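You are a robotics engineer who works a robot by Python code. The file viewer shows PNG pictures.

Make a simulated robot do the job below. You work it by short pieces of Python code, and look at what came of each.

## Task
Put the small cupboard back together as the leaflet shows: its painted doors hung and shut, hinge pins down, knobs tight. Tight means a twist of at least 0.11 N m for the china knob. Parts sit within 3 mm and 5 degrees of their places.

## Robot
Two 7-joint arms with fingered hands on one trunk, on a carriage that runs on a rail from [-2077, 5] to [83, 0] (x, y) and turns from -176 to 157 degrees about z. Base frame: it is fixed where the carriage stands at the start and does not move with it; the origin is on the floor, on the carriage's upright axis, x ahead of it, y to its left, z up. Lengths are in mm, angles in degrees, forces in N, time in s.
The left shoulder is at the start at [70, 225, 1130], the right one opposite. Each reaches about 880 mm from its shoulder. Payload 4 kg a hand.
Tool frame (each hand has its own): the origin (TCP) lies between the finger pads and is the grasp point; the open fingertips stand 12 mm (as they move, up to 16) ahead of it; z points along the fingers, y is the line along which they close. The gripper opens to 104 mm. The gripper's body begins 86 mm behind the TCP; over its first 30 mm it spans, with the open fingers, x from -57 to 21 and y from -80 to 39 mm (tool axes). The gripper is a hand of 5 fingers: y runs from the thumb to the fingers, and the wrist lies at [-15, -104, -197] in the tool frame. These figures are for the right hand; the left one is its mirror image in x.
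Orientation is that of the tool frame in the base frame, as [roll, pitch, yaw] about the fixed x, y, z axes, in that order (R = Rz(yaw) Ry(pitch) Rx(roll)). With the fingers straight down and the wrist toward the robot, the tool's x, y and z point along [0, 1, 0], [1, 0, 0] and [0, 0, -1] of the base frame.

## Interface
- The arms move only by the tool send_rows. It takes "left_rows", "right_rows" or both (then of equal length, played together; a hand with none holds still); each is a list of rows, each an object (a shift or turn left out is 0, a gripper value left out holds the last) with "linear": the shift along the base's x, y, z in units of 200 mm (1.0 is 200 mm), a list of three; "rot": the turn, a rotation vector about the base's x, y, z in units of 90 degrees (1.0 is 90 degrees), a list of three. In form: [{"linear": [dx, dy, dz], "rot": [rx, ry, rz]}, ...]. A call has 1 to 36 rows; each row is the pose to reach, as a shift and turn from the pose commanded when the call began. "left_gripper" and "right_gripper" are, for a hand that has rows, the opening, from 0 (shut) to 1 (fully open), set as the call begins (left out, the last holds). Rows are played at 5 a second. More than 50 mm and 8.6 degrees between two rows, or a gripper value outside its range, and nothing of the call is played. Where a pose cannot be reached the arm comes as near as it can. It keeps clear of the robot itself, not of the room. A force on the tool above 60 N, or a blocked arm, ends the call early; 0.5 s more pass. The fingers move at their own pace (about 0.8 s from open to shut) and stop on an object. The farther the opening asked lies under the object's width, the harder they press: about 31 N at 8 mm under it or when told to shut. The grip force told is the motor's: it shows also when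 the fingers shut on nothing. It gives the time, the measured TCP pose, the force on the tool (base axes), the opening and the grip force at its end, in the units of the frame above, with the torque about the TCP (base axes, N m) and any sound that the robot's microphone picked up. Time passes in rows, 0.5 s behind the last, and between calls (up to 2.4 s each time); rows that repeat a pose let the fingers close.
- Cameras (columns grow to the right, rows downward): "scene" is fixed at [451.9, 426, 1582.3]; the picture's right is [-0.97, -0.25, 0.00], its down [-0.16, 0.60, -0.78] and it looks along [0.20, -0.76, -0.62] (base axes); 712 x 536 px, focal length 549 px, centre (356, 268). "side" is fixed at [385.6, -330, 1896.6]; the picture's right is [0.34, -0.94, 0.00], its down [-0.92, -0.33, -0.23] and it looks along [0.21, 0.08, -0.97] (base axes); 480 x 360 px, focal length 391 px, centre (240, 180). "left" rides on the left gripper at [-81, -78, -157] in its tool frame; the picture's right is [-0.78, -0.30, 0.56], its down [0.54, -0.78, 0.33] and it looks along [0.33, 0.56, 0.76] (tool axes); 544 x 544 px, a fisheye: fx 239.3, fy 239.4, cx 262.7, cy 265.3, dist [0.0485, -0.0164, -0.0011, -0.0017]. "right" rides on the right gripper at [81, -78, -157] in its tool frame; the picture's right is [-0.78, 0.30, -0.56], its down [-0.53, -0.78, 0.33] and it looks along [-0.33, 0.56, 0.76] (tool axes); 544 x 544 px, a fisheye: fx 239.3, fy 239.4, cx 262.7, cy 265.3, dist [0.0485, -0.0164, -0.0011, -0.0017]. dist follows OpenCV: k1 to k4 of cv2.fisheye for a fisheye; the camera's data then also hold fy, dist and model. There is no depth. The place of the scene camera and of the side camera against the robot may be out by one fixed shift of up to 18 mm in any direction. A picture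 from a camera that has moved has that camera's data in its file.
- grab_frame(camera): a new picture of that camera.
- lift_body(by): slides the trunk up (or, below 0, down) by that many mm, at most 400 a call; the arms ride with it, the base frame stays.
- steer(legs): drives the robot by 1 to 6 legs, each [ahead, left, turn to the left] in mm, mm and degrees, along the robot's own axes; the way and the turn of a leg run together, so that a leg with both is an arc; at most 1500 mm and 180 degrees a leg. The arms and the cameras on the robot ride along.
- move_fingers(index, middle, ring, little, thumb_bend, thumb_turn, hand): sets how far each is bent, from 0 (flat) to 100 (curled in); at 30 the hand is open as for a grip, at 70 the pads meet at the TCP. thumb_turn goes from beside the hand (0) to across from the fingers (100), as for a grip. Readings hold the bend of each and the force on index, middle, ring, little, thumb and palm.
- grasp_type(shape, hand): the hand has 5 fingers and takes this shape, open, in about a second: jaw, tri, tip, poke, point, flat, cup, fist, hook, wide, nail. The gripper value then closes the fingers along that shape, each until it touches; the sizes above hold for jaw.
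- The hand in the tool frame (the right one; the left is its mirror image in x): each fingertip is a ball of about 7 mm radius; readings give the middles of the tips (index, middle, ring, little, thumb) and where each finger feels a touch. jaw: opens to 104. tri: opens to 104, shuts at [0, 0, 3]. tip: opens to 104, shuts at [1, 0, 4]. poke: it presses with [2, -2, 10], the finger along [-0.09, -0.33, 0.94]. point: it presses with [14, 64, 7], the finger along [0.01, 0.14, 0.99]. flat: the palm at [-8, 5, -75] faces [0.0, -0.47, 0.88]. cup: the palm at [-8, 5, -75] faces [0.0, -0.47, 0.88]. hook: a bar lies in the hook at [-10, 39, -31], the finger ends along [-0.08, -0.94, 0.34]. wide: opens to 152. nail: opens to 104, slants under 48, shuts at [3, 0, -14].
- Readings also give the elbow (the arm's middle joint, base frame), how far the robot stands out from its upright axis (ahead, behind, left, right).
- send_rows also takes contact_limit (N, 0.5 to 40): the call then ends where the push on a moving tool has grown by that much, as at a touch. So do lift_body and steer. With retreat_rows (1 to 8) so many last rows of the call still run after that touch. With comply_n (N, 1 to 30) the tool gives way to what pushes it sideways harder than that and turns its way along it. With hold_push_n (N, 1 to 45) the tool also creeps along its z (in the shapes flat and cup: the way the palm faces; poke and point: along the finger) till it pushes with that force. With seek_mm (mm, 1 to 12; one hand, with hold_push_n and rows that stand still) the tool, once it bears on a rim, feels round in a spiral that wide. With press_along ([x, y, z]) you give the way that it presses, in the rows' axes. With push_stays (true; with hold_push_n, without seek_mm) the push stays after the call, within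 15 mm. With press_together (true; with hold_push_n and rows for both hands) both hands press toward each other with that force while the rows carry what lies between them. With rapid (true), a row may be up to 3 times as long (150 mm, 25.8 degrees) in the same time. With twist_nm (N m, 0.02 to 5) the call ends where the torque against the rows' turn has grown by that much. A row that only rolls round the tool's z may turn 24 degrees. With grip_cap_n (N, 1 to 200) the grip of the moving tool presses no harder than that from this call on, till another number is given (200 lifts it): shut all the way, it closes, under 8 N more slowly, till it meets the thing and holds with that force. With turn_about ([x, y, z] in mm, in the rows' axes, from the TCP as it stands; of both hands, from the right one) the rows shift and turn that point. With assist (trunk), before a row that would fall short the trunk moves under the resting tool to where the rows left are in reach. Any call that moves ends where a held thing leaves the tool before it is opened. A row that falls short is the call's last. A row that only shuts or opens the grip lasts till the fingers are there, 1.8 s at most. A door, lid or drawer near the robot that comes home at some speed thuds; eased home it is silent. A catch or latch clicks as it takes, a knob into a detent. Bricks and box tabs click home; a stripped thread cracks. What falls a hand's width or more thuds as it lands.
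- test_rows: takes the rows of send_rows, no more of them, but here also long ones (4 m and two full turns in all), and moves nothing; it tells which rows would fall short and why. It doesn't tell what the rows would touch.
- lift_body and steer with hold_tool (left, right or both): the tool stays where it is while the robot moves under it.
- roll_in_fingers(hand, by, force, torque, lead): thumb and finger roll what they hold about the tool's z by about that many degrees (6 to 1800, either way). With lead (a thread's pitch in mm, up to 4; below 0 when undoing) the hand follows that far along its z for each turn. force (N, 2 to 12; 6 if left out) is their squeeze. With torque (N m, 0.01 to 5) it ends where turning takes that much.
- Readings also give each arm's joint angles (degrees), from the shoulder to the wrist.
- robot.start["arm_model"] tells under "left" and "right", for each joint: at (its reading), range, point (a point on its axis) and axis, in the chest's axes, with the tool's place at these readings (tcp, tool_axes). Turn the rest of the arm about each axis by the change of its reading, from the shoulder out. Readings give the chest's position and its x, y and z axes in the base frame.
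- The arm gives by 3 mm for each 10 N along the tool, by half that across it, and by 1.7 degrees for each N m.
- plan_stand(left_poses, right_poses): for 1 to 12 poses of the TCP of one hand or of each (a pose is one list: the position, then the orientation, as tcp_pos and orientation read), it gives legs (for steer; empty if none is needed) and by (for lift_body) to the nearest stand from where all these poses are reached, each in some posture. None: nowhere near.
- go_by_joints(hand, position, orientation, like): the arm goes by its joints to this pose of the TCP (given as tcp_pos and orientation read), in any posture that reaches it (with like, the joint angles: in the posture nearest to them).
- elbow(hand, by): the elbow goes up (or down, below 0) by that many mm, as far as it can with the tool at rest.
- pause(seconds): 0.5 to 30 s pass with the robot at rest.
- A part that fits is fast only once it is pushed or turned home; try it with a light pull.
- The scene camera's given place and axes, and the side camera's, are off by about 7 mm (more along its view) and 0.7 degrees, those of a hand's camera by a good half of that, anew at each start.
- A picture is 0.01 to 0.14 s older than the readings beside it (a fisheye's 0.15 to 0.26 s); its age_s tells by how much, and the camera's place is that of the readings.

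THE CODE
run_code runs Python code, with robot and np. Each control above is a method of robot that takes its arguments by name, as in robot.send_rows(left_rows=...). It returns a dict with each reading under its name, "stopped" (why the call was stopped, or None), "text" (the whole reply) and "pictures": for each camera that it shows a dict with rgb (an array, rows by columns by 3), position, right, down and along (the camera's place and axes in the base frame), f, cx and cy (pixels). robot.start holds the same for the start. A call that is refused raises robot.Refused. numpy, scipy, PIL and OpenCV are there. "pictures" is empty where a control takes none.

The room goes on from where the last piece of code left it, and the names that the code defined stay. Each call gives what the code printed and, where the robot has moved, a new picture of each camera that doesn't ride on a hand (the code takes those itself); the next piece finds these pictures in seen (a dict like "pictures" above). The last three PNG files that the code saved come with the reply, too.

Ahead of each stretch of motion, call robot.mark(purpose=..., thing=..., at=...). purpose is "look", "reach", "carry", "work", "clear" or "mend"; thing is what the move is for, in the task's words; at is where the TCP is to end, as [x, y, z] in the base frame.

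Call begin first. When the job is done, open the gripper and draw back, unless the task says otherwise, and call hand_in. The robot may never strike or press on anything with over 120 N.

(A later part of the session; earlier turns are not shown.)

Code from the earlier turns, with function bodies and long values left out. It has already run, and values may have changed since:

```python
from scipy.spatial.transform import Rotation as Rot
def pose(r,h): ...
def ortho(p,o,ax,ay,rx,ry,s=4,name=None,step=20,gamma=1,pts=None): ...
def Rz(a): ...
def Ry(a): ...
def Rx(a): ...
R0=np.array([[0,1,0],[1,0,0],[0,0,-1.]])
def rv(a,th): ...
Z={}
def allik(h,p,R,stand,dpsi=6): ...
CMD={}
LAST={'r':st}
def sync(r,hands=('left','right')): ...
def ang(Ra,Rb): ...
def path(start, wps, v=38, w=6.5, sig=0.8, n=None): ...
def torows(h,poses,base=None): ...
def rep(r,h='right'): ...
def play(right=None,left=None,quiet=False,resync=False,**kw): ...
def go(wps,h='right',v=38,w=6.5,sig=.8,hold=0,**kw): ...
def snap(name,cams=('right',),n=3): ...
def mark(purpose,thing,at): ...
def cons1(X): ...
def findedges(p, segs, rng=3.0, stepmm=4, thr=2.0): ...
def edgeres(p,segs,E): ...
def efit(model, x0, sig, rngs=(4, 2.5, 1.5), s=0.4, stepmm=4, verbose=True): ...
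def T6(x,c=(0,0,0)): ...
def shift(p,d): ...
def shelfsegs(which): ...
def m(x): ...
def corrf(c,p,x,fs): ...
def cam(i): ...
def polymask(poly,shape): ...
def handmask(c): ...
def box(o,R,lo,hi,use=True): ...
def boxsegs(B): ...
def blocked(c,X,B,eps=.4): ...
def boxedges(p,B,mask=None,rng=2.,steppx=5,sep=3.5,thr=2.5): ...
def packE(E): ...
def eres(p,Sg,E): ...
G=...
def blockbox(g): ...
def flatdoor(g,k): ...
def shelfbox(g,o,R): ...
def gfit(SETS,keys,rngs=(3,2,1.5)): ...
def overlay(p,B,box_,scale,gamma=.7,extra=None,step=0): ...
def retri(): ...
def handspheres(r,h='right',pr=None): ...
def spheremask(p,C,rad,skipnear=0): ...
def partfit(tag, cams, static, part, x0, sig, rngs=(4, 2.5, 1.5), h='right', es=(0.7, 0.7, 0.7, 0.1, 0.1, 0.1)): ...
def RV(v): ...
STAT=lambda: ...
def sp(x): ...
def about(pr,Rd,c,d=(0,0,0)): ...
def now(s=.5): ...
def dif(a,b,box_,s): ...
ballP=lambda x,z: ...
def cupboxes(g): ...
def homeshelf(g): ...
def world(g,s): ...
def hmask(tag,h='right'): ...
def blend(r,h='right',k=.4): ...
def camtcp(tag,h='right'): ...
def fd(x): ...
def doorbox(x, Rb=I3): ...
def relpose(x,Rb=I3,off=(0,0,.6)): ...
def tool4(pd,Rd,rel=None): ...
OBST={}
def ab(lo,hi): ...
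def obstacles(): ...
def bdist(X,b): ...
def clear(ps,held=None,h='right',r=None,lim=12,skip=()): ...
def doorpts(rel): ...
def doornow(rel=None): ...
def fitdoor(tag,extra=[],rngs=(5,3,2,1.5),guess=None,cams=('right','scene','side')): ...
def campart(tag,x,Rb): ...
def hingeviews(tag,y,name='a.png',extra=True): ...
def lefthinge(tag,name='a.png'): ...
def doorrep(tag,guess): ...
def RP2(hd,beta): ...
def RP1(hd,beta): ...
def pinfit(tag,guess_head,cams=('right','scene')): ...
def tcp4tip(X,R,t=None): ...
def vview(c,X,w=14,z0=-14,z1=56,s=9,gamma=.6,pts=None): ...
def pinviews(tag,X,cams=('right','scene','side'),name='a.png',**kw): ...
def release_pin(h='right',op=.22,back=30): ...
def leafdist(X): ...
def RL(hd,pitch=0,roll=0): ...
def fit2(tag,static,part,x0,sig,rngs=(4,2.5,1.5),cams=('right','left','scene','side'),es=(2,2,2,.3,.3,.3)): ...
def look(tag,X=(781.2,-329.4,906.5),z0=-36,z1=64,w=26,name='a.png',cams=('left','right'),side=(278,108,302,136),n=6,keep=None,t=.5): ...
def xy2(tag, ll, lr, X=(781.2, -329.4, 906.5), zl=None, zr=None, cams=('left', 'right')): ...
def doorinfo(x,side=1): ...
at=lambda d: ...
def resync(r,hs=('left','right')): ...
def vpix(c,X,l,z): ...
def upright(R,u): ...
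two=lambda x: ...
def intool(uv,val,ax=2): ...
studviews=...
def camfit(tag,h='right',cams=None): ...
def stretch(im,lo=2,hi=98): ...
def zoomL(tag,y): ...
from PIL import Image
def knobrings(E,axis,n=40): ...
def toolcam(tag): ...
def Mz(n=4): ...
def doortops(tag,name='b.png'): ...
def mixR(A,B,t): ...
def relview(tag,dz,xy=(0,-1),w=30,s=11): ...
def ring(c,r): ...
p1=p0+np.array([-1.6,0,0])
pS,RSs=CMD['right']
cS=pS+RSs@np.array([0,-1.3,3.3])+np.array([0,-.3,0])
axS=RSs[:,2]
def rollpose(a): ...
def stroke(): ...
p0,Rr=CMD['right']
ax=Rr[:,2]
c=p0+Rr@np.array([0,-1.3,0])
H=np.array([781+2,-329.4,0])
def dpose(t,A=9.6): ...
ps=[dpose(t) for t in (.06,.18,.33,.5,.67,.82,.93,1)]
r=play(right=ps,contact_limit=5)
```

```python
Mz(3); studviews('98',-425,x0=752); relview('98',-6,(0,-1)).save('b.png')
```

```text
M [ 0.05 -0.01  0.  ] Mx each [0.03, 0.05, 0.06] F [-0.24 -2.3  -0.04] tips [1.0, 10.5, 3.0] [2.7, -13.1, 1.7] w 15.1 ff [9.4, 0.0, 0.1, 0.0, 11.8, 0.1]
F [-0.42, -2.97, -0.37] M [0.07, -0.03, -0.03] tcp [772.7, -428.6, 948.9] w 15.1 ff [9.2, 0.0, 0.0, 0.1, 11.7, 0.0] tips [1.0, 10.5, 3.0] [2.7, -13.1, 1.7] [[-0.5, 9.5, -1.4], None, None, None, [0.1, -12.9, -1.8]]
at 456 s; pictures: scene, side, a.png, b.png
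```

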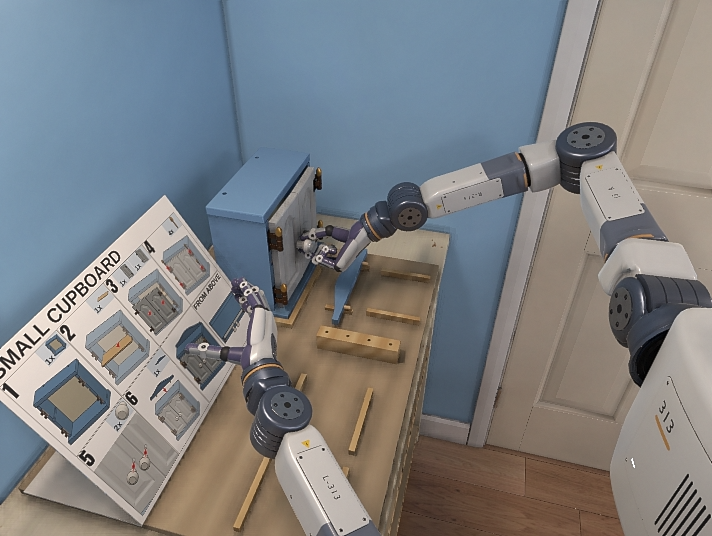

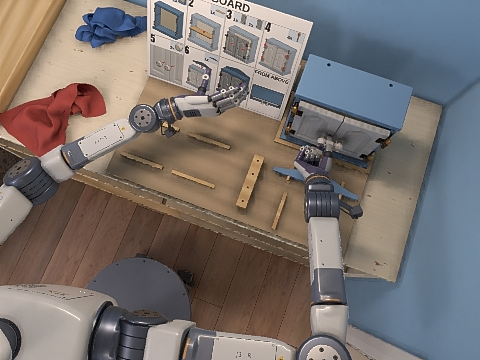

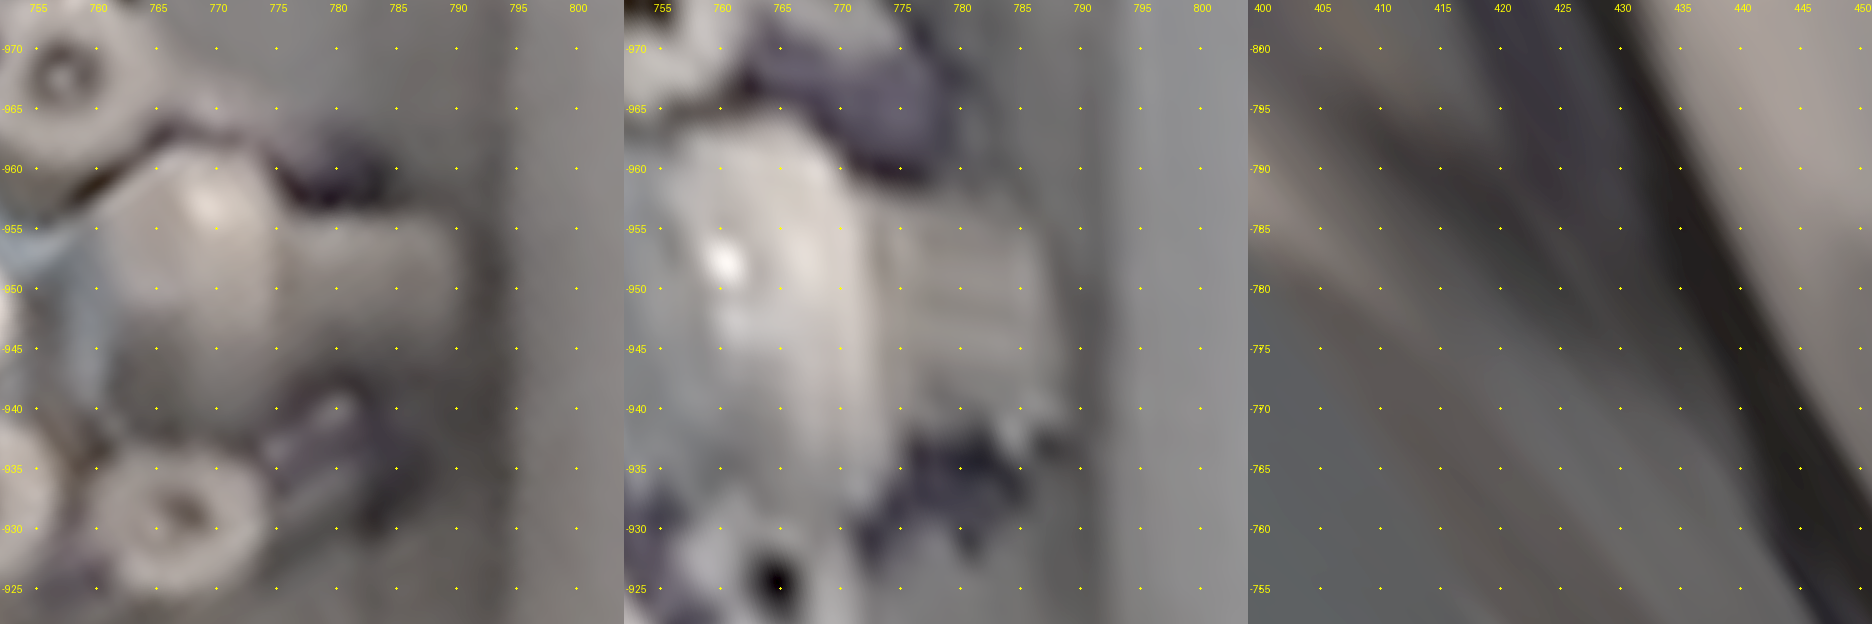

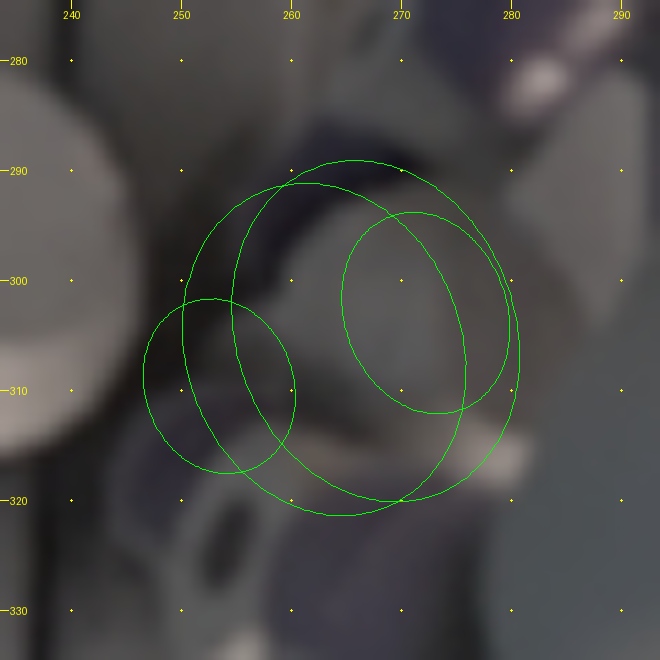

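```python
p0,Rr=CMD['right']; ax=Rr[:,2]; c=p0+Rr@np.array([1,-1.5,0])
ps=[about((p0,Rr),Rot.from_rotvec(ax*np.radians(a)).as_matrix(),c,d=np.array([1.7,-.7,0])*min(1,a/6)) for a in np.arange(1,13)*2.]
mark('work','china knob on the left door',ps[-1][0])
r=play(right=ps,twist_nm=.19); print(ang(pose(r,'right')[1],Rr)); Mz(2)
snap('99',('side','scene'),n=8); doortops('99')
```

```text
t=459.4 right stopped: stopped in row 12 (right hand): the torque grew by the amount asked; the commanded pose is now the measured one tcp [ 774.4 -430.7  945.6] cmd [ 774.4 -430.7  945.6] rot err [0. 0. 0.] F [-1.0, -3.3, 0.0] M [-0.18, -0.05, 0.0] w 12.8 gf 11.6
   q [28.6, 95.3, -44.5, 92.9, -33.0, 19.7, -12.4] elbow [273.9, -534.8, 1124.2] ff [17.4, 0.0, 0.1, 0.0, 12.0, 0.0] tips [[1.0, 8.9, 3.2], [-8.9, -2.9, -58.9], [-24.4, -3.8, -64.9], [-37.5, -6.0, -69.7], [-0.7, -13.0, 0.6]]
    right_touch: [[0.0, 10.5, -0.9], -, -, -, [0.0, -12.7, 0.3]] | right joints allow a turn about the tool's z of: [240.0, 0.0] | stopped in row 12 (right hand): the torque grew by the amount asked; the commanded pose is now the measured one
21.100873447329363
M [-0.17 -0.04 -0.01] Mx each [-0.18, -0.16] F [ 0.09 -2.24 -0.18] tips [1.0, 8.9, 3.2] [-1.2, -13.4, 2.1] w 11.9 ff [15.9, 0.1, 0.0, 0.0, 15.7, 0.0]
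at 460 s; pictures: scene, side, b.png
```

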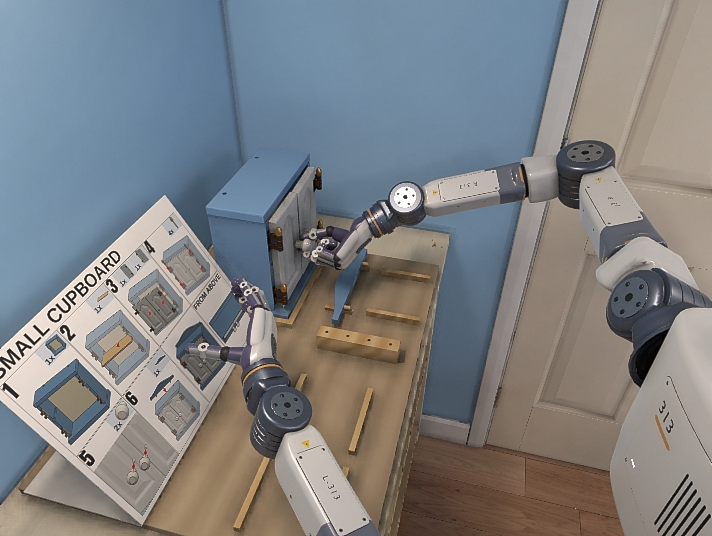

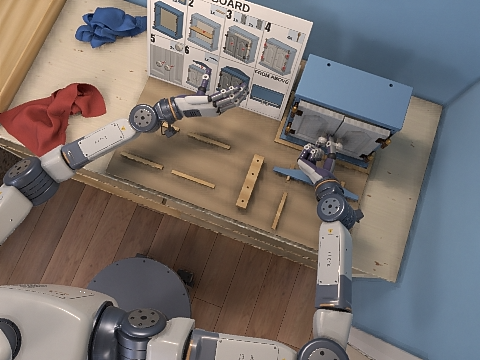

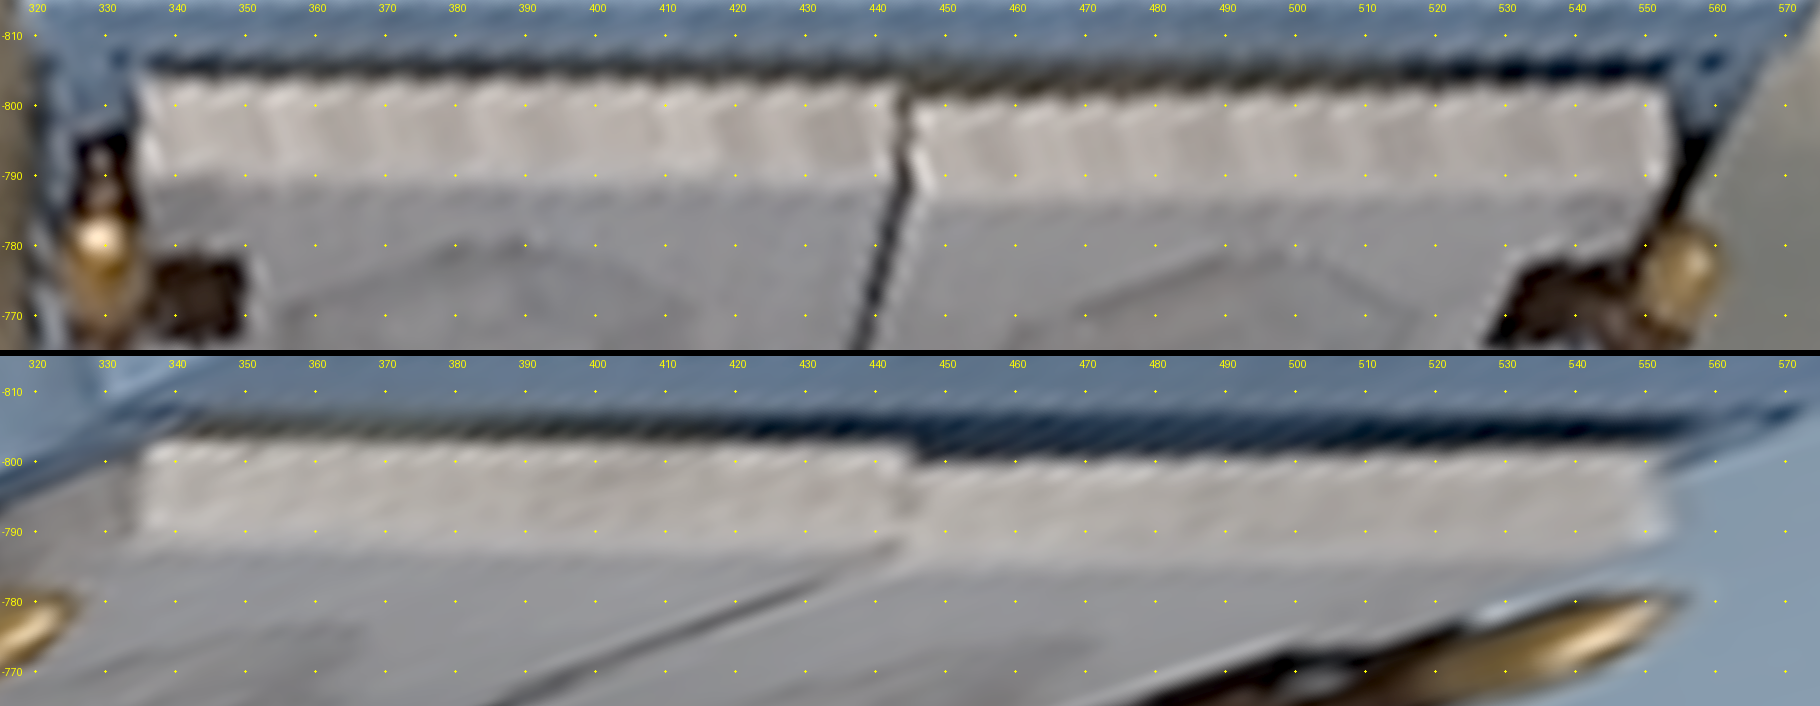

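```python
print(G); print('max shoulder-wrist',Z['right']['tab'][0][-1])
def bestq(h,p,R_,stand,f=lambda x:True):
    o=[x for x in allik(h,p,R_,stand,8) if x[1][0]>-55 and f(x)]
    return max(o,key=lambda x:x[0]) if o else None
def fm(b): return 'none' if b is None else 'm%d %s e%s'%(b[0],b[1].round().astype(int).tolist(),b[2].round().astype(int).tolist())
print('right placing')
for hd in (12,20,28,36,44):
    for zt in (1200,1300):
        for lean in (0,15):
            R_=Rx(-lean)@R0
            print(hd,zt,lean,fm(bestq('right',(898.5,-450,1103),R_,(83.5,hd,zt))),'| pitch8',fm(bestq('right',(898.5,-450,1103),Ry(-8)@R_,(83.5,hd,zt))))
print(Rx(-15)@R0[:,2])
print('left pick')
for hd in (-30,-40,-50,-60):
    for zt in (1100,):
        for lean in (0,10,20):
            print(hd,zt,lean,fm(bestq('left',(691,-415,852),Rx(-lean)@R0,(83.5,hd,zt))))
```

```text
{'yc': np.float64(-444.6402470308222), 'psi': np.float64(-0.11290285539974909), 'xt0': np.float64(803.1529493469699), 'xt1': np.float64(912.1728232900817), 'wt': np.float64(250.17321384489514), 'zt': np.float64(1075.3425430685731), 'zu': np.float64(1059.750042968088), 'xs0': np.float64(802.454808803827), 'wi': np.float64(216.12835439496774), 'wo': np.float64(243.28187535655888), 'zb': np.float64(853.2080608472835), 'xp0': 773, 'wp': np.float64(255.26275842847377), 'xb': np.float64(905.6923407659774), 'ztab': np.float64(834.1864209508925), 'kx0': np.float64(546.2827494104638), 'kx1': np.float64(698.5516783515985), 'ky0': np.float64(-294.91847945610743), 'ky1': np.float64(-267.1764367869712), 'kz': np.float64(866.8842159284649), 'kpsi': np.float64(0.031583715860713034), 'DH': np.float64(199.9389213397143), 'DW': np.float64(108.38508400408023), 'DT': np.float64(12.158852119689811), 'zd': np.float64(857.6866238669104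), 'ldx': np.float64(638.0953039461796), 'ldy': np.float64(21.005938199636624), 'ldp': np.float64(-0.12441525069872), 'rdx': np.float64(637.7635332657758), 'rdy': np.float64(-123.5378334883356), 'rdp': np.float64(-0.10015610119014032), 'SL': np.float64(228.570835228857), 'SW': np.float64(98.11943058585027), 'ST': np.float64(6.548354087092333), 'zs': np.float64(856.1265018564586), 'sx0': np.float64(576.265003848191), 'sy0': np.float64(-452.12088568679764), 'sp0': np.float64(-0.10723399873225234), 'sx3': np.float64(574.3805149991896), 'sy3': np.float64(-452.41974655243393), 'sp3': np.float64(0.18274131031426494), 'sx5': np.float64(585.2682563912987), 'sy5': np.float64(-452.2879331361536), 'sp5': np.float64(-1.398842925297708), 'xj0': np.float64(758.6157240534972), 'xj1': np.float64(770.6525381749409), 'wj': np.float64(278.35850964471723), 'zj': np.float64(845.9166065645118), 'sxh': np.float64(807.2009912640077), 'szh': np.float64(965.9212495320879)}
max shoulder-wrist 661.2133518417742
right placing
12 1200 0 m17 [91, 40, -30, 20, 42, -72, -18] e[503, -358, 1220] | pitch8 m39 [75, 44, -14, 42, 38, -73, -14] e[486, -382, 1154]
12 1200 15 m35 [80, 37, -15, 37, 19, -77, -17] e[507, -347, 1171] | pitch8 m49 [98, 57, -87, 52, 67, -57, 7] e[452, -431, 1228]
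12 1300 0 m26 [74, 41, -18, 29, 40, -67, -17] e[494, -366, 1246] | pitch8 m42 [61, 42, -7, 45, 38, -66, -15] e[471, -381, 1195]
12 1300 15 m39 [66, 37, -9, 42, 18, -71, -16] e[494, -348, 1207] | pitch8 m51 [89, 58, -92, 54, 67, -45, 15] e[449, -437, 1296]
20 1200 0 m34 [80, 55, -24, 36, 45, -78, -14] e[509, -376, 1183] | pitch8 m48 [106, 71, -98, 50, 90, -54, -1] e[452, -440, 1234]
20 1200 15 m46 [102, 64, -90, 48, 71, -65, 0] e[480, -412, 1235] | pitch8 m55 [96, 71, -84, 60, 65, -59, 8] e[455, -439, 1217]
20 1300 0 m39 [61, 54, -11, 41, 44, -72, -14] e[496, -379, 1219] | pitch8 m50 [81, 73, -80, 53, 87, -45, 0] e[448, -446, 1285]
20 1300 15 m49 [91, 67, -92, 52, 72, -54, 6] e[474, -422, 1302] | pitch8 m59 [85, 72, -86, 62, 63, -47, 16] e[449, -445, 1290]
28 1200 0 m41 [104, 35, 86, 43, 109, 73, 126] e[579, -230, 1265] | pitch8 m53 [95, 84, -78, 55, 82, -59, -2] e[457, -437, 1209]
28 1200 15 m48 [99, 26, 81, 55, 110, 66, 119] e[588, -173, 1248] | pitch8 m54 [92, 84, -77, 65, 63, -61, 7] e[457, -437, 1207]
28 1300 0 m45 [93, 34, 94, 48, 116, 67, 119] e[587, -221, 1313] | pitch8 m55 [49, 85, -46, 58, 86, -46, -1] e[448, -443, 1280]
28 1300 15 m55 [86, 81, -85, 58, 70, -55, 6] e[474, -423, 1296] | pitch8 m62 [32, 82, -25, 67, 58, -52, 11] e[449, -440, 1261]
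36 1200 0 m44 [115, 44, 92, 46, 95, 68, 120] e[589, -218, 1298] | pitch8 m51 [92, 96, -74, 58, 83, -60, -4] e[459, -425, 1205]
36 1200 15 m55 [110, 34, 89, 58, 97, 60, 111] e[600, -158, 1291] | pitch8 m54 [105, 31, 87, 67, -66, -60, -77] e[605, -138, 1274]
36 1300 0 m48 [99, 44, 98, 50, 110, 65, 114] e[605, -208, 1332] | pitch8 m52 [-10, 71, 43, 60, 63, -62, -9] e[463, -406, 1203]
36 1300 15 m53 [89, 34, 89, 61, -61, -62, -71] e[613, -149, 1294] | pitch8 m54 [88, 31, 92, 69, -49, -60, -80] e[613, -133, 1289]
44 1200 0 m44 [120, 54, 84, 46, 97, 70, 117] e[603, -208, 1296] | pitch8 m48 [122, 50, 86, 57, 105, 67, 106] e[604, -190, 1307]
44 1200 15 m54 [113, 44, 84, 59, 99, 61, 108] e[616, -147, 1293] | pitch8 m56 [114, 41, 86, 68, -70, -58, -83] e[616, -132, 1298]
44 1300 0 m48 [106, 55, 97, 50, 105, 64, 110] e[616, -203, 1346] | pitch8 m48 [100, 52, 97, 59, -58, -66, -80] e[622, -184, 1332]
44 1300 15 m54 [94, 45, 93, 62, -65, -60, -77] e[629, -139, 1315] | pitch8 m52 [88, 42, 92, 70, -48, -62, -83] e[630, -124, 1289]
[ 0.   -0.26 -0.97]
left pick
-30 1100 0 m6 [85, -17, -90, 26, -129, 77, -101] e[474, -101, 1072]
-30 1100 10 m17 [83, -6, -87, 46, -134, 75, -89] e[520, -53, 1060]
-30 1100 20 m24 [83, 2, -90, 58, -134, 68, -78] e[545, -17, 1058]
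-40 1100 0 m28 [86, 5, -92, 52, -129, 84, -90] e[549, -83, 1075]
-40 1100 10 m35 [87, 12, -95, 63, 51, -78, 101] e[573, -48, 1079]
-40 1100 20 m41 [87, 18, -97, 72, 48, -70, 111] e[590, -16, 1079]
-50 1100 0 m33 [95, 22, -108, 68, -117, 82, -78] e[590, -87, 1120]
-50 1100 10 m36 [91, 29, -102, 77, -125, 78, -71] e[610, -52, 1102]
-50 1100 20 m42 [92, 34, -104, 84, 50, -71, 119] e[622, -23, 1103]
-60 1100 0 m29 [96, 38, -109, 80, -119, 85, -74] e[622, -90, 1123]
-60 1100 10 m35 [98, 44, -111, 88, -123, 77, -64] e[634, -60, 1128]
-60 1100 20 m40 [90, 50, -102, 95, 47, -75, 122] e[645, -25, 1098]
at 460 s; pictures: none, as the robot has not moved
```

```python
snap('100',('side','scene'),n=16)
a=ortho(cam('side88'),(0,0,853.5),(0,-1,0),(-1,0,0),(320,590),(-725,-650),7,step=10,gamma=.8)
b=ortho(cam('scene88'),(0,0,853.5),(0,-1,0),(-1,0,0),(320,590),(-725,-650),7,step=10,gamma=.8)
im=Image.new('RGB',(a.size[0],a.size[1]*2+6)); im.paste(a,(0,0)); im.paste(b,(0,a.size[1]+6)); im.save('a.png')
a=ortho(cam('side100'),(0,0,1075.4),(0,-1,0),(-1,0,0),(310,580),(-920,-865),7,step=10,gamma=.8)
b=ortho(cam('scene100'),(0,0,1075.4),(0,-1,0),(-1,0,0),(310,580),(-920,-865),7,step=10,gamma=.8)
im=Image.new('RGB',(a.size[0],a.size[1]*2+6)); im.paste(a,(0,0)); im.paste(b,(0,a.size[1]+6)); im.save('b.png')
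ortho(cam('right84'),(0,0,853.5),(0,-1,0),(-1,0,0),(320,590),(-725,-645),7,step=10,gamma=.6,name='c.png')
```

```text
at 460 s; pictures: a.png, b.png, c.png
```

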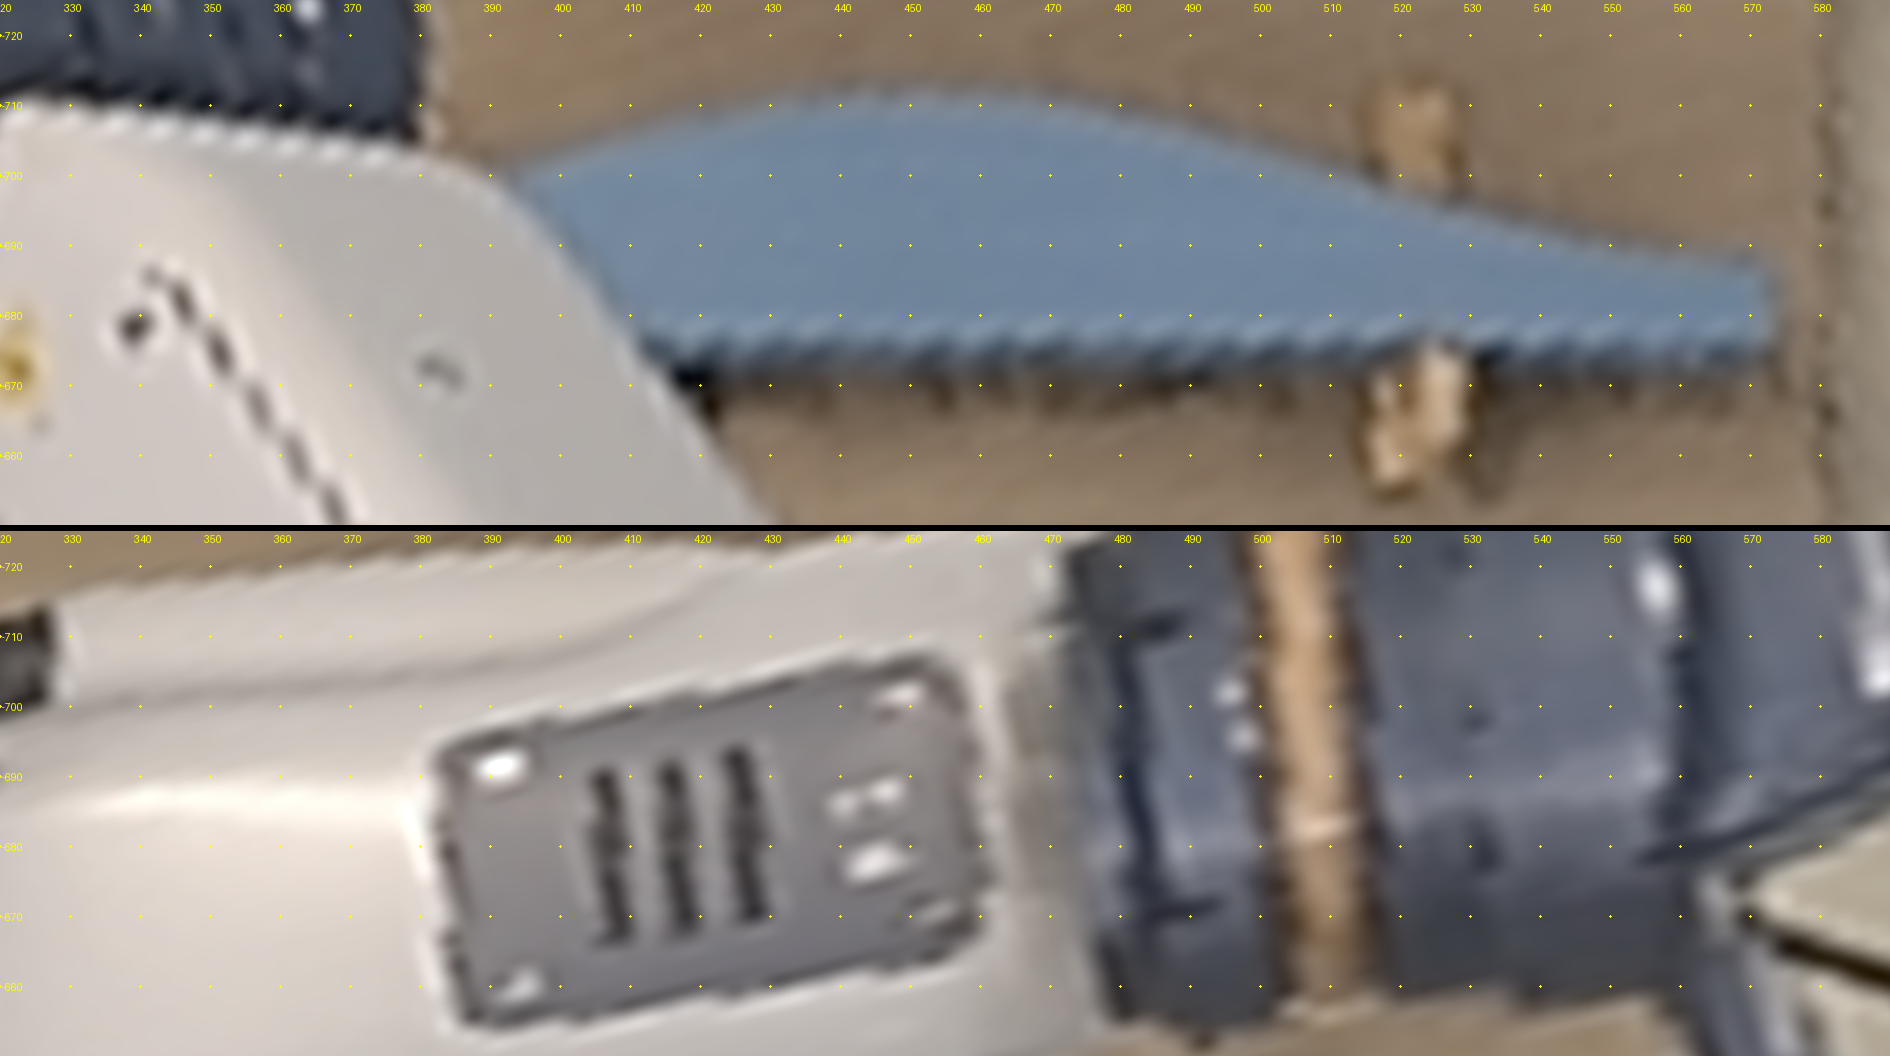

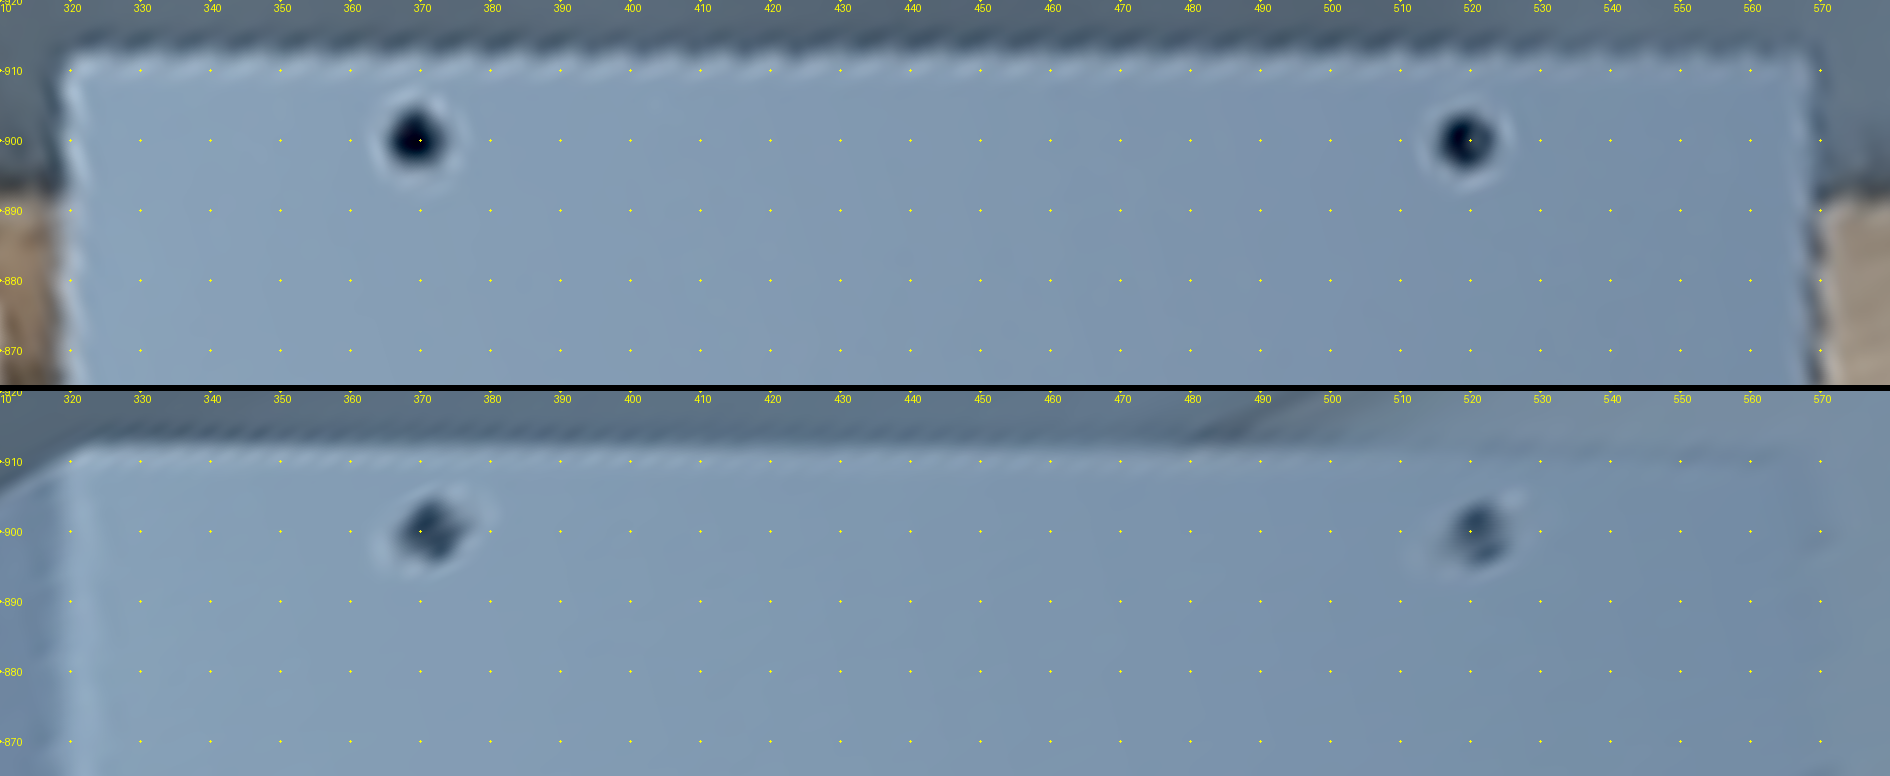

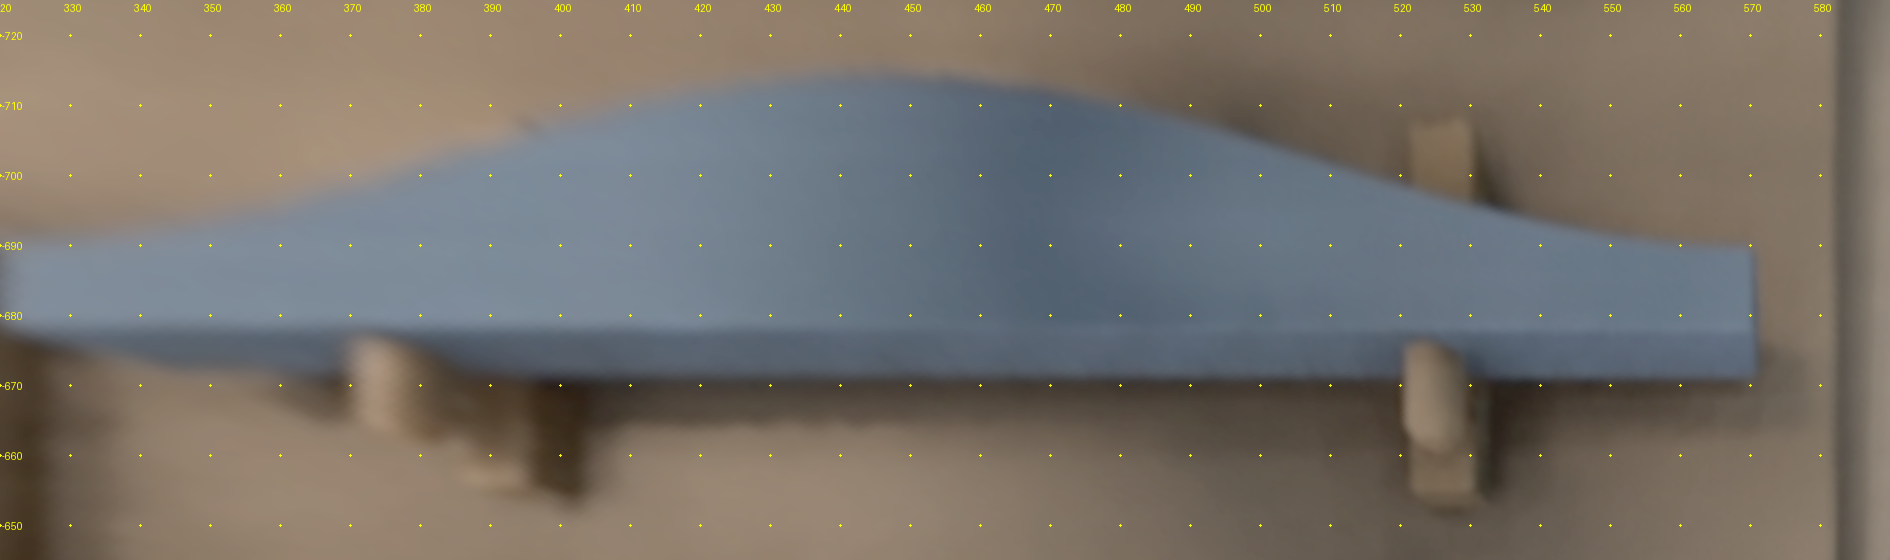

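```python
def fk(h,q,stand):
    z=Z[h]; pts=[np.array(p,float) for p in z['pts']]; Rm=np.eye(3); t=np.zeros(3); out=[]
    for i in range(7):
        Ri=rv(z['ax'][i],np.radians(q[i])); ti=pts[i]-Ri@pts[i]
        t=Rm@ti+t; Rm=Rm@Ri; out.append((Rm.copy(),t.copy()))
    W=out[3][0]@pts[5]+out[3][1]; E=out[2][0]@pts[3]+out[2][1]; Rt=Rm@z['RT']; p=W-Rt@z['w']
    c=np.array([stand[0],0,stand[2]]); Rc=Rz(stand[1])
    return Rc@p+c,Rc@Rt,Rc@E+c,Rc@W+c
r=LAST['r']
for h in ('left','right'):
    p,R_,E,W=fk(h,r[h+'_joint angles'],(83,12.1,1101.5)); print(h,p.round(1),r[h+'_tcp_pos'],ang(R_,pose(r,h)[1]),E.round(),r[h+'_elbow'])
def fam(h,n,p,R_,stand,sg=None,k=3):
    o=[x for x in allik(h,p,R_,stand,10) if x[1][0]>-55 and x[0]>8 and (sg is None or np.sign(x[1][5])==sg)]
    o.sort(key=lambda x:(np.sign(x[1][5]),x[1][1])); print(n)
    for x in o[::k]: print('     ',fm(x))
fam('left','pick -38',(691,-414,852),Rx(-8)@R0,(83.5,-38,1100),k=2)
RU=Ry(-90)@R0
fam('left','handover',(640,-30,1060),RU,(83.5,16,1100),k=2)
fam('right','handover',(640,-75,1072),R0,(83.5,16,1100),k=2)
fam('right','place',(900,-450,1103),Rx(-10)@R0,(83.5,20,1200),k=2)
fam('right','place 1100',(900,-450,1103),Rx(-10)@R0,(83.5,22,1100),k=2)
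```

```text
left [ 817.5 -142.1  992.1] [818.9, -142.7, 989.3] 0.07333754777819344 [413. 220. 959.] [413.0, 221.9, 956.4]
right [ 774.9 -430.2  949.5] [774.6, -430.8, 945.8] 0.07703419038700351 [ 274. -537. 1124.] [273.9, -534.8, 1124.2]
pick -38
      m9 [56, -14, -18, 58, -21, -89, 59] e[446, -108, 930]
      m17 [60, -5, -35, 58, -4, -91, 69] e[487, -84, 944]
      m11 [105, -1, -135, 58, 88, -58, 106] e[526, -85, 1176]
      m20 [102, 2, -126, 58, 79, -63, 105] e[540, -75, 1158]
      m27 [98, 5, -117, 58, 71, -68, 104] e[550, -67, 1137]
      m29 [93, 6, -108, 58, 63, -72, 102] e[557, -60, 1113]
      m30 [89, 8, -99, 58, 55, -76, 99] e[560, -55, 1089]
      m11 [105, -1, -135, 58, -92, 58, -74] e[526, -85, 1176]
      m27 [98, 5, -117, 58, -109, 68, -76] e[550, -67, 1137]
      m29 [93, 6, -108, 58, -117, 72, -78] e[557, -60, 1113]
      m30 [89, 8, -99, 58, -125, 76, -81] e[560, -55, 1089]
handover
      m10 [23, -13, -55, 100, -97, -38, 83] e[246, 186, 802]
      m17 [36, -5, -66, 100, -84, -54, 83] e[298, 243, 832]
      m20 [43, -3, -73, 100, -79, -62, 84] e[324, 265, 856]
      m21 [50, -1, -79, 100, -73, -69, 86] e[348, 283, 884]
      m22 [57, 0, -86, 100, -68, -77, 89] e[370, 295, 918]
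      m10 [23, -13, -55, 100, 83, 38, -97] e[246, 186, 802]
      m17 [36, -5, -66, 100, 96, 54, -97] e[298, 243, 832]
      m20 [43, -3, -73, 100, 101, 62, -96] e[324, 265, 856]
      m21 [50, -1, -79, 100, 107, 69, -94] e[348, 283, 884]
      m22 [57, 0, -86, 100, 112, 77, -91] e[370, 295, 918]
handover
      m14 [151, 45, -133, 117, 91, -69, 79] e[406, -380, 1313]
      m11 [101, 52, -71, 117, 71, -104, 74] e[493, -384, 1150]
      m19 [115, 54, -88, 117, 77, -95, 76] e[474, -395, 1192]
      m16 [-39, 130, 60, 117, 86, -78, 79] e[430, -393, 1274]
      m14 [151, 45, -133, 117, -89, 69, -101] e[406, -380, 1313]
      m11 [101, 52, -71, 117, -109, 104, -106] e[493, -384, 1150]
      m19 [115, 54, -88, 117, -103, 95, -104] e[474, -395, 1192]
      m16 [-39, 130, 60, 117, -94, 78, -101] e[430, -393, 1274]
place
      m41 [104, 21, 93, 44, -82, -62, -53] e[558, -217, 1273]
      m41 [108, 22, 100, 44, -91, -58, -54] e[553, -221, 1290]
      m38 [111, 22, 108, 44, -101, -55, -53] e[547, -228, 1306]
      m30 [115, 24, 116, 44, -111, -51, -52] e[541, -237, 1320]
      m22 [118, 26, 124, 44, -122, -47, -50] e[534, -248, 1333]
      m15 [122, 28, 132, 44, -133, -44, -46] e[526, -262, 1343]
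      m32 [79, 32, 37, 44, -22, -83, -37] e[555, -268, 1164]
      m30 [75, 38, 21, 44, -4, -84, -29] e[544, -300, 1150]
      m31 [73, 45, 4, 44, 14, -84, -22] e[530, -334, 1149]
      m34 [74, 52, -16, 44, 31, -81, -15] e[514, -365, 1161]
      m39 [80, 59, -39, 44, 48, -76, -9] e[500, -389, 1183]
      m41 [85, 61, -53, 44, 57, -73, -6] e[494, -399, 1197]
      m41 [92, 63, -68, 44, 66, -69, -4] e[488, -405, 1213]
      m41 [100, 64, -85, 44, 74, -66, -3] e[483, -409, 1231]
      m15 [-51, 126, 23, 44, 123, -47, -6] e[479, -385, 1316]
      m14 [-48, 133, 2, 44, 147, -42, -14] e[486, -358, 1340]
      m41 [100, 21, 85, 44, 106, 66, 127] e[561, -217, 1255]
      m41 [96, 22, 77, 44, 115, 70, 129] e[563, -219, 1237]
      m40 [92, 23, 69, 44, 124, 73, 131] e[564, -224, 1219]
      m31 [89, 24, 61, 44, 132, 76, 133] e[564, -231, 1203]
      m23 [85, 26, 53, 44, 141, 79, 136] e[562, -242, 1188]
      m14 [82, 29, 45, 44, 150, 81, 139] e[559, -254, 1174]
place 1100
      m28 [115, 28, 90, 31, -94, -68, -44] e[544, -248, 1222]
      m28 [112, 28, 81, 31, -85, -71, -44] e[548, -247, 1211]
      m28 [109, 29, 73, 31, -75, -74, -44] e[552, -248, 1200]
      m28 [106, 30, 65, 31, -66, -76, -43] e[554, -251, 1189]
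      m28 [104, 31, 57, 31, -57, -79, -41] e[556, -256, 1178]
      m28 [101, 33, 48, 31, -47, -81, -40] e[557, -262, 1168]
      m28 [97, 36, 31, 31, -29, -84, -35] e[555, -279, 1151]
      m28 [95, 41, 13, 31, -10, -86, -30] e[550, -300, 1141]
      m28 [94, 46, -6, 31, 9, -86, -25] e[541, -322, 1138]
      m28 [97, 51, -27, 31, 28, -84, -19] e[530, -342, 1143]
      m16 [128, 55, -130, 31, 104, -66, -11] e[492, -370, 1217]
      m28 [124, 57, -118, 31, 94, -69, -10] e[495, -373, 1206]
      m28 [120, 58, -104, 31, 84, -71, -10] e[498, -374, 1195]
      m28 [115, 58, -90, 31, 75, -74, -11] e[502, -373, 1184]
      m17 [-49, 127, 38, 31, 114, -63, -12] e[490, -365, 1228]
      m15 [-45, 131, 15, 31, 135, -59, -15] e[490, -351, 1247]
      m28 [115, 28, 90, 31, 86, 68, 136] e[544, -248, 1222]
      m28 [112, 28, 81, 31, 95, 71, 136] e[548, -247, 1211]
      m28 [109, 29, 73, 31, 105, 74, 136] e[552, -248, 1200]
      m28 [106, 30, 65, 31, 114, 76, 137] e[554, -251, 1189]
      m28 [104, 31, 57, 31, 123, 79, 139] e[556, -256, 1178]
      m28 [101, 33, 48, 31, 133, 81, 140] e[557, -262, 1168]
      m12 [97, 36, 31, 31, 151, 84, 145] e[555, -279, 1151]
      m9 [99, 53, -38, 31, -143, 83, 163] e[524, -351, 1148]
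      m10 [-44, 136, -4, 31, -23, 56, 159] e[493, -332, 1261]
at 460 s; pictures: none, as the robot has not moved
```

```python
HD=-38; ST=(83.5,HD,1100)
def ch(p,R_=None,hd=HD,zt=1100):
    q=Rz(hd)@np.array(p,float)+[83.5,0,zt]
    return q if R_ is None else (q,Rz(hd)@R_)
neg=lambda x:x[1][5]<0
for x in (560,610):
  for y in (-30,20):
    for z in (-130,-90):
      for yw in (0,15):
        pr,Rr_=ch((x,y,z),Rz(yw)@R0)
        pl,Rl_=ch(np.array([x,y,z])+Rz(yw)@[-3,46,-9],Rz(yw)@RU)
        print((x,y,z,yw),pr.round(),'R',fm(bestq('right',pr,Rr_,ST,neg)),'  L',fm(bestq('left',pl,Rl_,ST,neg)))
```

```text
(560, -30, -130, 0) [ 506. -368.  970.] R m38 [116, 24, -108, 106, 73, -71, 87] e[156, -493, 1232]   L m37 [23, 17, -59, 107, -96, -61, 95] e[438, 114, 800]
(560, -30, -130, 15) [ 506. -368.  970.] R m37 [111, 29, -103, 106, 72, -66, 69] e[137, -514, 1204]   L m34 [29, 12, -68, 102, -94, -81, 83] e[443, 68, 810]
(560, -30, -90, 0) [ 506. -368. 1010.] R m39 [120, 24, -107, 104, 78, -72, 83] e[147, -487, 1253]   L m32 [16, 9, -47, 112, -98, -47, 89] e[387, 101, 779]
(560, -30, -90, 15) [ 506. -368. 1010.] R m39 [115, 29, -102, 105, 78, -67, 66] e[131, -508, 1226]   L m34 [33, 12, -68, 107, -90, -80, 77] e[457, 57, 822]
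(560, 20, -130, 0) [ 537. -329.  970.] R m39 [111, 16, -103, 100, 72, -76, 88] e[197, -473, 1217]   L m32 [6, 11, -37, 111, -111, -40, 105] e[352, 144, 768]
(560, 20, -130, 15) [ 537. -329.  970.] R m42 [107, 21, -99, 102, 70, -70, 71] e[180, -495, 1192]   L m36 [17, 13, -53, 108, -101, -67, 86] e[401, 117, 783]
(560, 20, -90, 0) [ 537. -329. 1010.] R m38 [116, 16, -102, 98, 77, -77, 85] e[190, -467, 1239]   L m27 [6, 6, -32, 116, -107, -31, 96] e[332, 122, 764]
(560, 20, -90, 15) [ 537. -329. 1010.] R m43 [111, 21, -97, 100, 75, -72, 69] e[175, -489, 1215]   L m31 [15, 9, -48, 113, -100, -59, 80] e[382, 103, 777]
(610, -30, -130, 0) [ 546. -399.  970.] R m41 [107, 23, -101, 95, 69, -74, 77] e[173, -499, 1191]   L m43 [39, 20, -71, 99, -85, -71, 100] e[504, 83, 852]
(610, -30, -130, 15) [ 546. -399.  970.] R m46 [102, 27, -95, 95, 70, -69, 59] e[157, -516, 1165]   L m32 [34, 10, -66, 94, -91, -78, 88] e[455, 46, 823]
(610, -30, -90, 0) [ 546. -399. 1010.] R m39 [117, 21, -107, 93, 79, -70, 75] e[166, -482, 1242]   L m40 [37, 19, -63, 103, -84, -64, 94] e[494, 81, 843]
(610, -30, -90, 15) [ 546. -399. 1010.] R m44 [113, 26, -102, 94, 79, -65, 58] e[151, -502, 1217]   L m33 [37, 10, -65, 99, -87, -78, 82] e[469, 39, 835]
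(610, 20, -130, 0) [ 576. -360.  970.] R m37 [109, 14, -104, 89, 72, -72, 80] e[210, -467, 1207]   L m40 [21, 18, -47, 103, -99, -51, 104] e[439, 127, 800]
(610, 20, -130, 15) [ 576. -360.  970.] R m42 [99, 19, -91, 91, 67, -72, 61] e[197, -493, 1154]   L m37 [27, 15, -57, 100, -94, -71, 90] e[449, 90, 809]
(610, 20, -90, 0) [ 576. -360. 1010.] R m37 [113, 14, -102, 88, 77, -74, 77] e[204, -461, 1228]   L m36 [20, 14, -41, 108, -95, -43, 97] e[422, 113, 792]
(610, 20, -90, 15) [ 576. -360. 1010.] R m41 [109, 18, -97, 89, 77, -69, 60] e[191, -482, 1206]   L m38 [31, 15, -57, 105, -89, -70, 83] e[463, 82, 819]
at 460 s; pictures: none, as the robot has not moved
```

```python
OBST['kA']=ab((758,-439,934),(790,-411,962)); OBST.pop('studs',None)
OBST['wall2']=ab((-1000,-900,0),(600,-733,2200))
r=LAST['r']; ST0=(83.2,12.2,1101)
def jpath(h,q0,q1,stand,tips=None,n=30,lim=40,held=None):
    O=obstacles(); out={}; tr=[]
    for t in np.linspace(0,1,n):
        st=stand if np.ndim(stand)==1 else np.array(stand[0])*(1-t)+np.array(stand[1])*t
        p,R_,E,W=fk(h,np.array(q0)*(1-t)+np.array(q1)*t,st); tr.append(p)
        rr={h+'_fingertips':tips or r[h+'_fingertips'],h+'_elbow':E}
        C,rad=handspheres(rr,h,(p,R_)); rad[-1]=65
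        for nm,X,ra in [('hand',C,rad)]+([('held',held@R_.T+p,0)] if held is not None else []):
          for k,b in O.items():
            dd=bdist(X,b)-ra; d=dd.min()
            if d<lim and d<out.get((nm,k),(99,))[0]: out[(nm,k)]=(round(float(d)),round(float(t),2),int(dd.argmin()))
    print(h,'near',out); return np.array(tr)
def nearq(h,p,R_,stand,q0,w=(1,1,1,1,.6,.6,.4),mm=20,f=lambda x:x[1][5]<0):
    o=[x for x in allik(h,p,R_,stand,5) if x[0]>mm and f(x)]
    return min(o,key=lambda x:np.linalg.norm((x[1]-q0)*w)) if o else None
# right
pb=CMD['right'][0]+[-48,0,4]; Rb=CMD['right'][1]
qb=nearq('right',pb,Rb,ST0,np.array(r['right_joint angles']),mm=5,f=lambda x:True); print('back',fm(qb))
for Wc in ((480,-240,-40),(500,-280,-60)):
    pW,RW=ch(Wc,Rz(10)@R0,12.2,1101); fam('right',str(Wc),pW,RW,ST0,sg=-1,k=1)
# left
RLp=Rx(-8)@R0
hv=np.array([610,-360,930.]); D=Rz(12.2-HD); c0=np.array([83.3,0,0])
pH,RH=D@(hv-c0)+c0,D@RLp; print(pH)
fam('left','hover',pH,RH,ST0,sg=-1,k=1)
fam('left','pick',(691,-414,852),RLp,ST,sg=-1,k=1)
```

```text
back m42 [32, 105, -56, 102, -5, 16, -37] e[241, -536, 1168]
(480, -240, -40)
      m12 [75, 56, -39, 123, 74, -102, 44] e[449, -434, 1065]
      m21 [87, 62, -55, 123, 79, -94, 46] e[430, -455, 1104]
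      m21 [145, 63, -123, 123, 91, -67, 49] e[366, -471, 1233]
      m21 [105, 66, -76, 123, 83, -85, 48] e[410, -469, 1147]
      m21 [126, 66, -101, 123, 87, -76, 49] e[388, -474, 1190]
      m12 [-54, 114, 79, 123, 87, -76, 49] e[388, -474, 1190]
      m21 [-35, 117, 57, 123, 91, -67, 49] e[366, -471, 1233]
      m21 [-22, 123, 41, 123, 96, -58, 48] e[344, -459, 1275]
      m17 [-14, 130, 29, 123, 101, -49, 46] e[324, -439, 1315]
      m9 [-9, 138, 20, 123, 108, -40, 43] e[304, -412, 1350]
(500, -280, -60)
      m10 [61, 55, -25, 119, 68, -104, 34] e[440, -432, 1018]
      m19 [69, 62, -38, 119, 73, -96, 37] e[423, -457, 1056]
      m13 [149, 65, -133, 119, 91, -61, 41] e[353, -481, 1228]
      m24 [84, 68, -56, 119, 78, -87, 39] e[406, -476, 1096]
      m24 [131, 70, -111, 119, 87, -70, 41] e[370, -488, 1184]
      m24 [106, 71, -82, 119, 82, -79, 40] e[388, -486, 1139]
      m16 [-50, 110, 69, 119, 87, -70, 41] e[370, -488, 1184]
      m24 [-31, 115, 47, 119, 91, -61, 41] e[353, -481, 1228]
      m24 [-20, 121, 31, 119, 96, -52, 41] e[337, -467, 1270]
      m18 [-13, 129, 21, 119, 102, -43, 39] e[322, -445, 1310]
      m10 [-10, 137, 12, 119, 110, -35, 35] e[309, -415, 1345]
[697.03 174.22 930.  ]
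hover
      m14 [123, 5, -132, 87, 88, -64, 119] e[388, 312, 1273]
      m22 [117, 9, -124, 87, 81, -71, 119] e[395, 337, 1246]
      m31 [111, 13, -116, 87, 74, -78, 117] e[401, 357, 1216]
      m8 [78, 14, -69, 87, 37, -107, 98] e[411, 367, 1037]
      m30 [105, 15, -107, 87, 68, -84, 115] e[406, 371, 1182]
      m12 [84, 16, -79, 87, 46, -102, 103] e[412, 377, 1072]
      m24 [98, 16, -97, 87, 61, -91, 112] e[409, 379, 1146]
      m18 [91, 17, -88, 87, 53, -97, 108] e[411, 382, 1109]
pick
      m9 [56, -14, -18, 58, -21, -89, 59] e[446, -108, 930]
      m13 [57, -9, -26, 58, -12, -91, 64] e[467, -95, 935]
      m17 [60, -5, -35, 58, -4, -91, 69] e[487, -84, 944]
      m21 [63, -2, -43, 58, 5, -91, 74] e[506, -74, 958]
      m11 [105, -1, -135, 58, 88, -58, 106] e[526, -85, 1176]
      m24 [66, 2, -52, 58, 14, -91, 79] e[523, -66, 974]
      m20 [102, 2, -126, 58, 79, -63, 105] e[540, -75, 1158]
      m26 [70, 4, -61, 58, 22, -89, 83] e[537, -59, 994]
      m27 [98, 5, -117, 58, 71, -68, 104] e[550, -67, 1137]
      m28 [75, 6, -70, 58, 31, -87, 88] e[548, -55, 1016]
      m29 [93, 6, -108, 58, 63, -72, 102] e[557, -60, 1113]
      m30 [79, 7, -80, 58, 39, -84, 92] e[555, -53, 1040]
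      m30 [89, 8, -99, 58, 55, -76, 99] e[560, -55, 1089]
      m30 [84, 8, -89, 58, 47, -80, 96] e[560, -53, 1064]
at 460 s; pictures: none, as the robot has not moved
```

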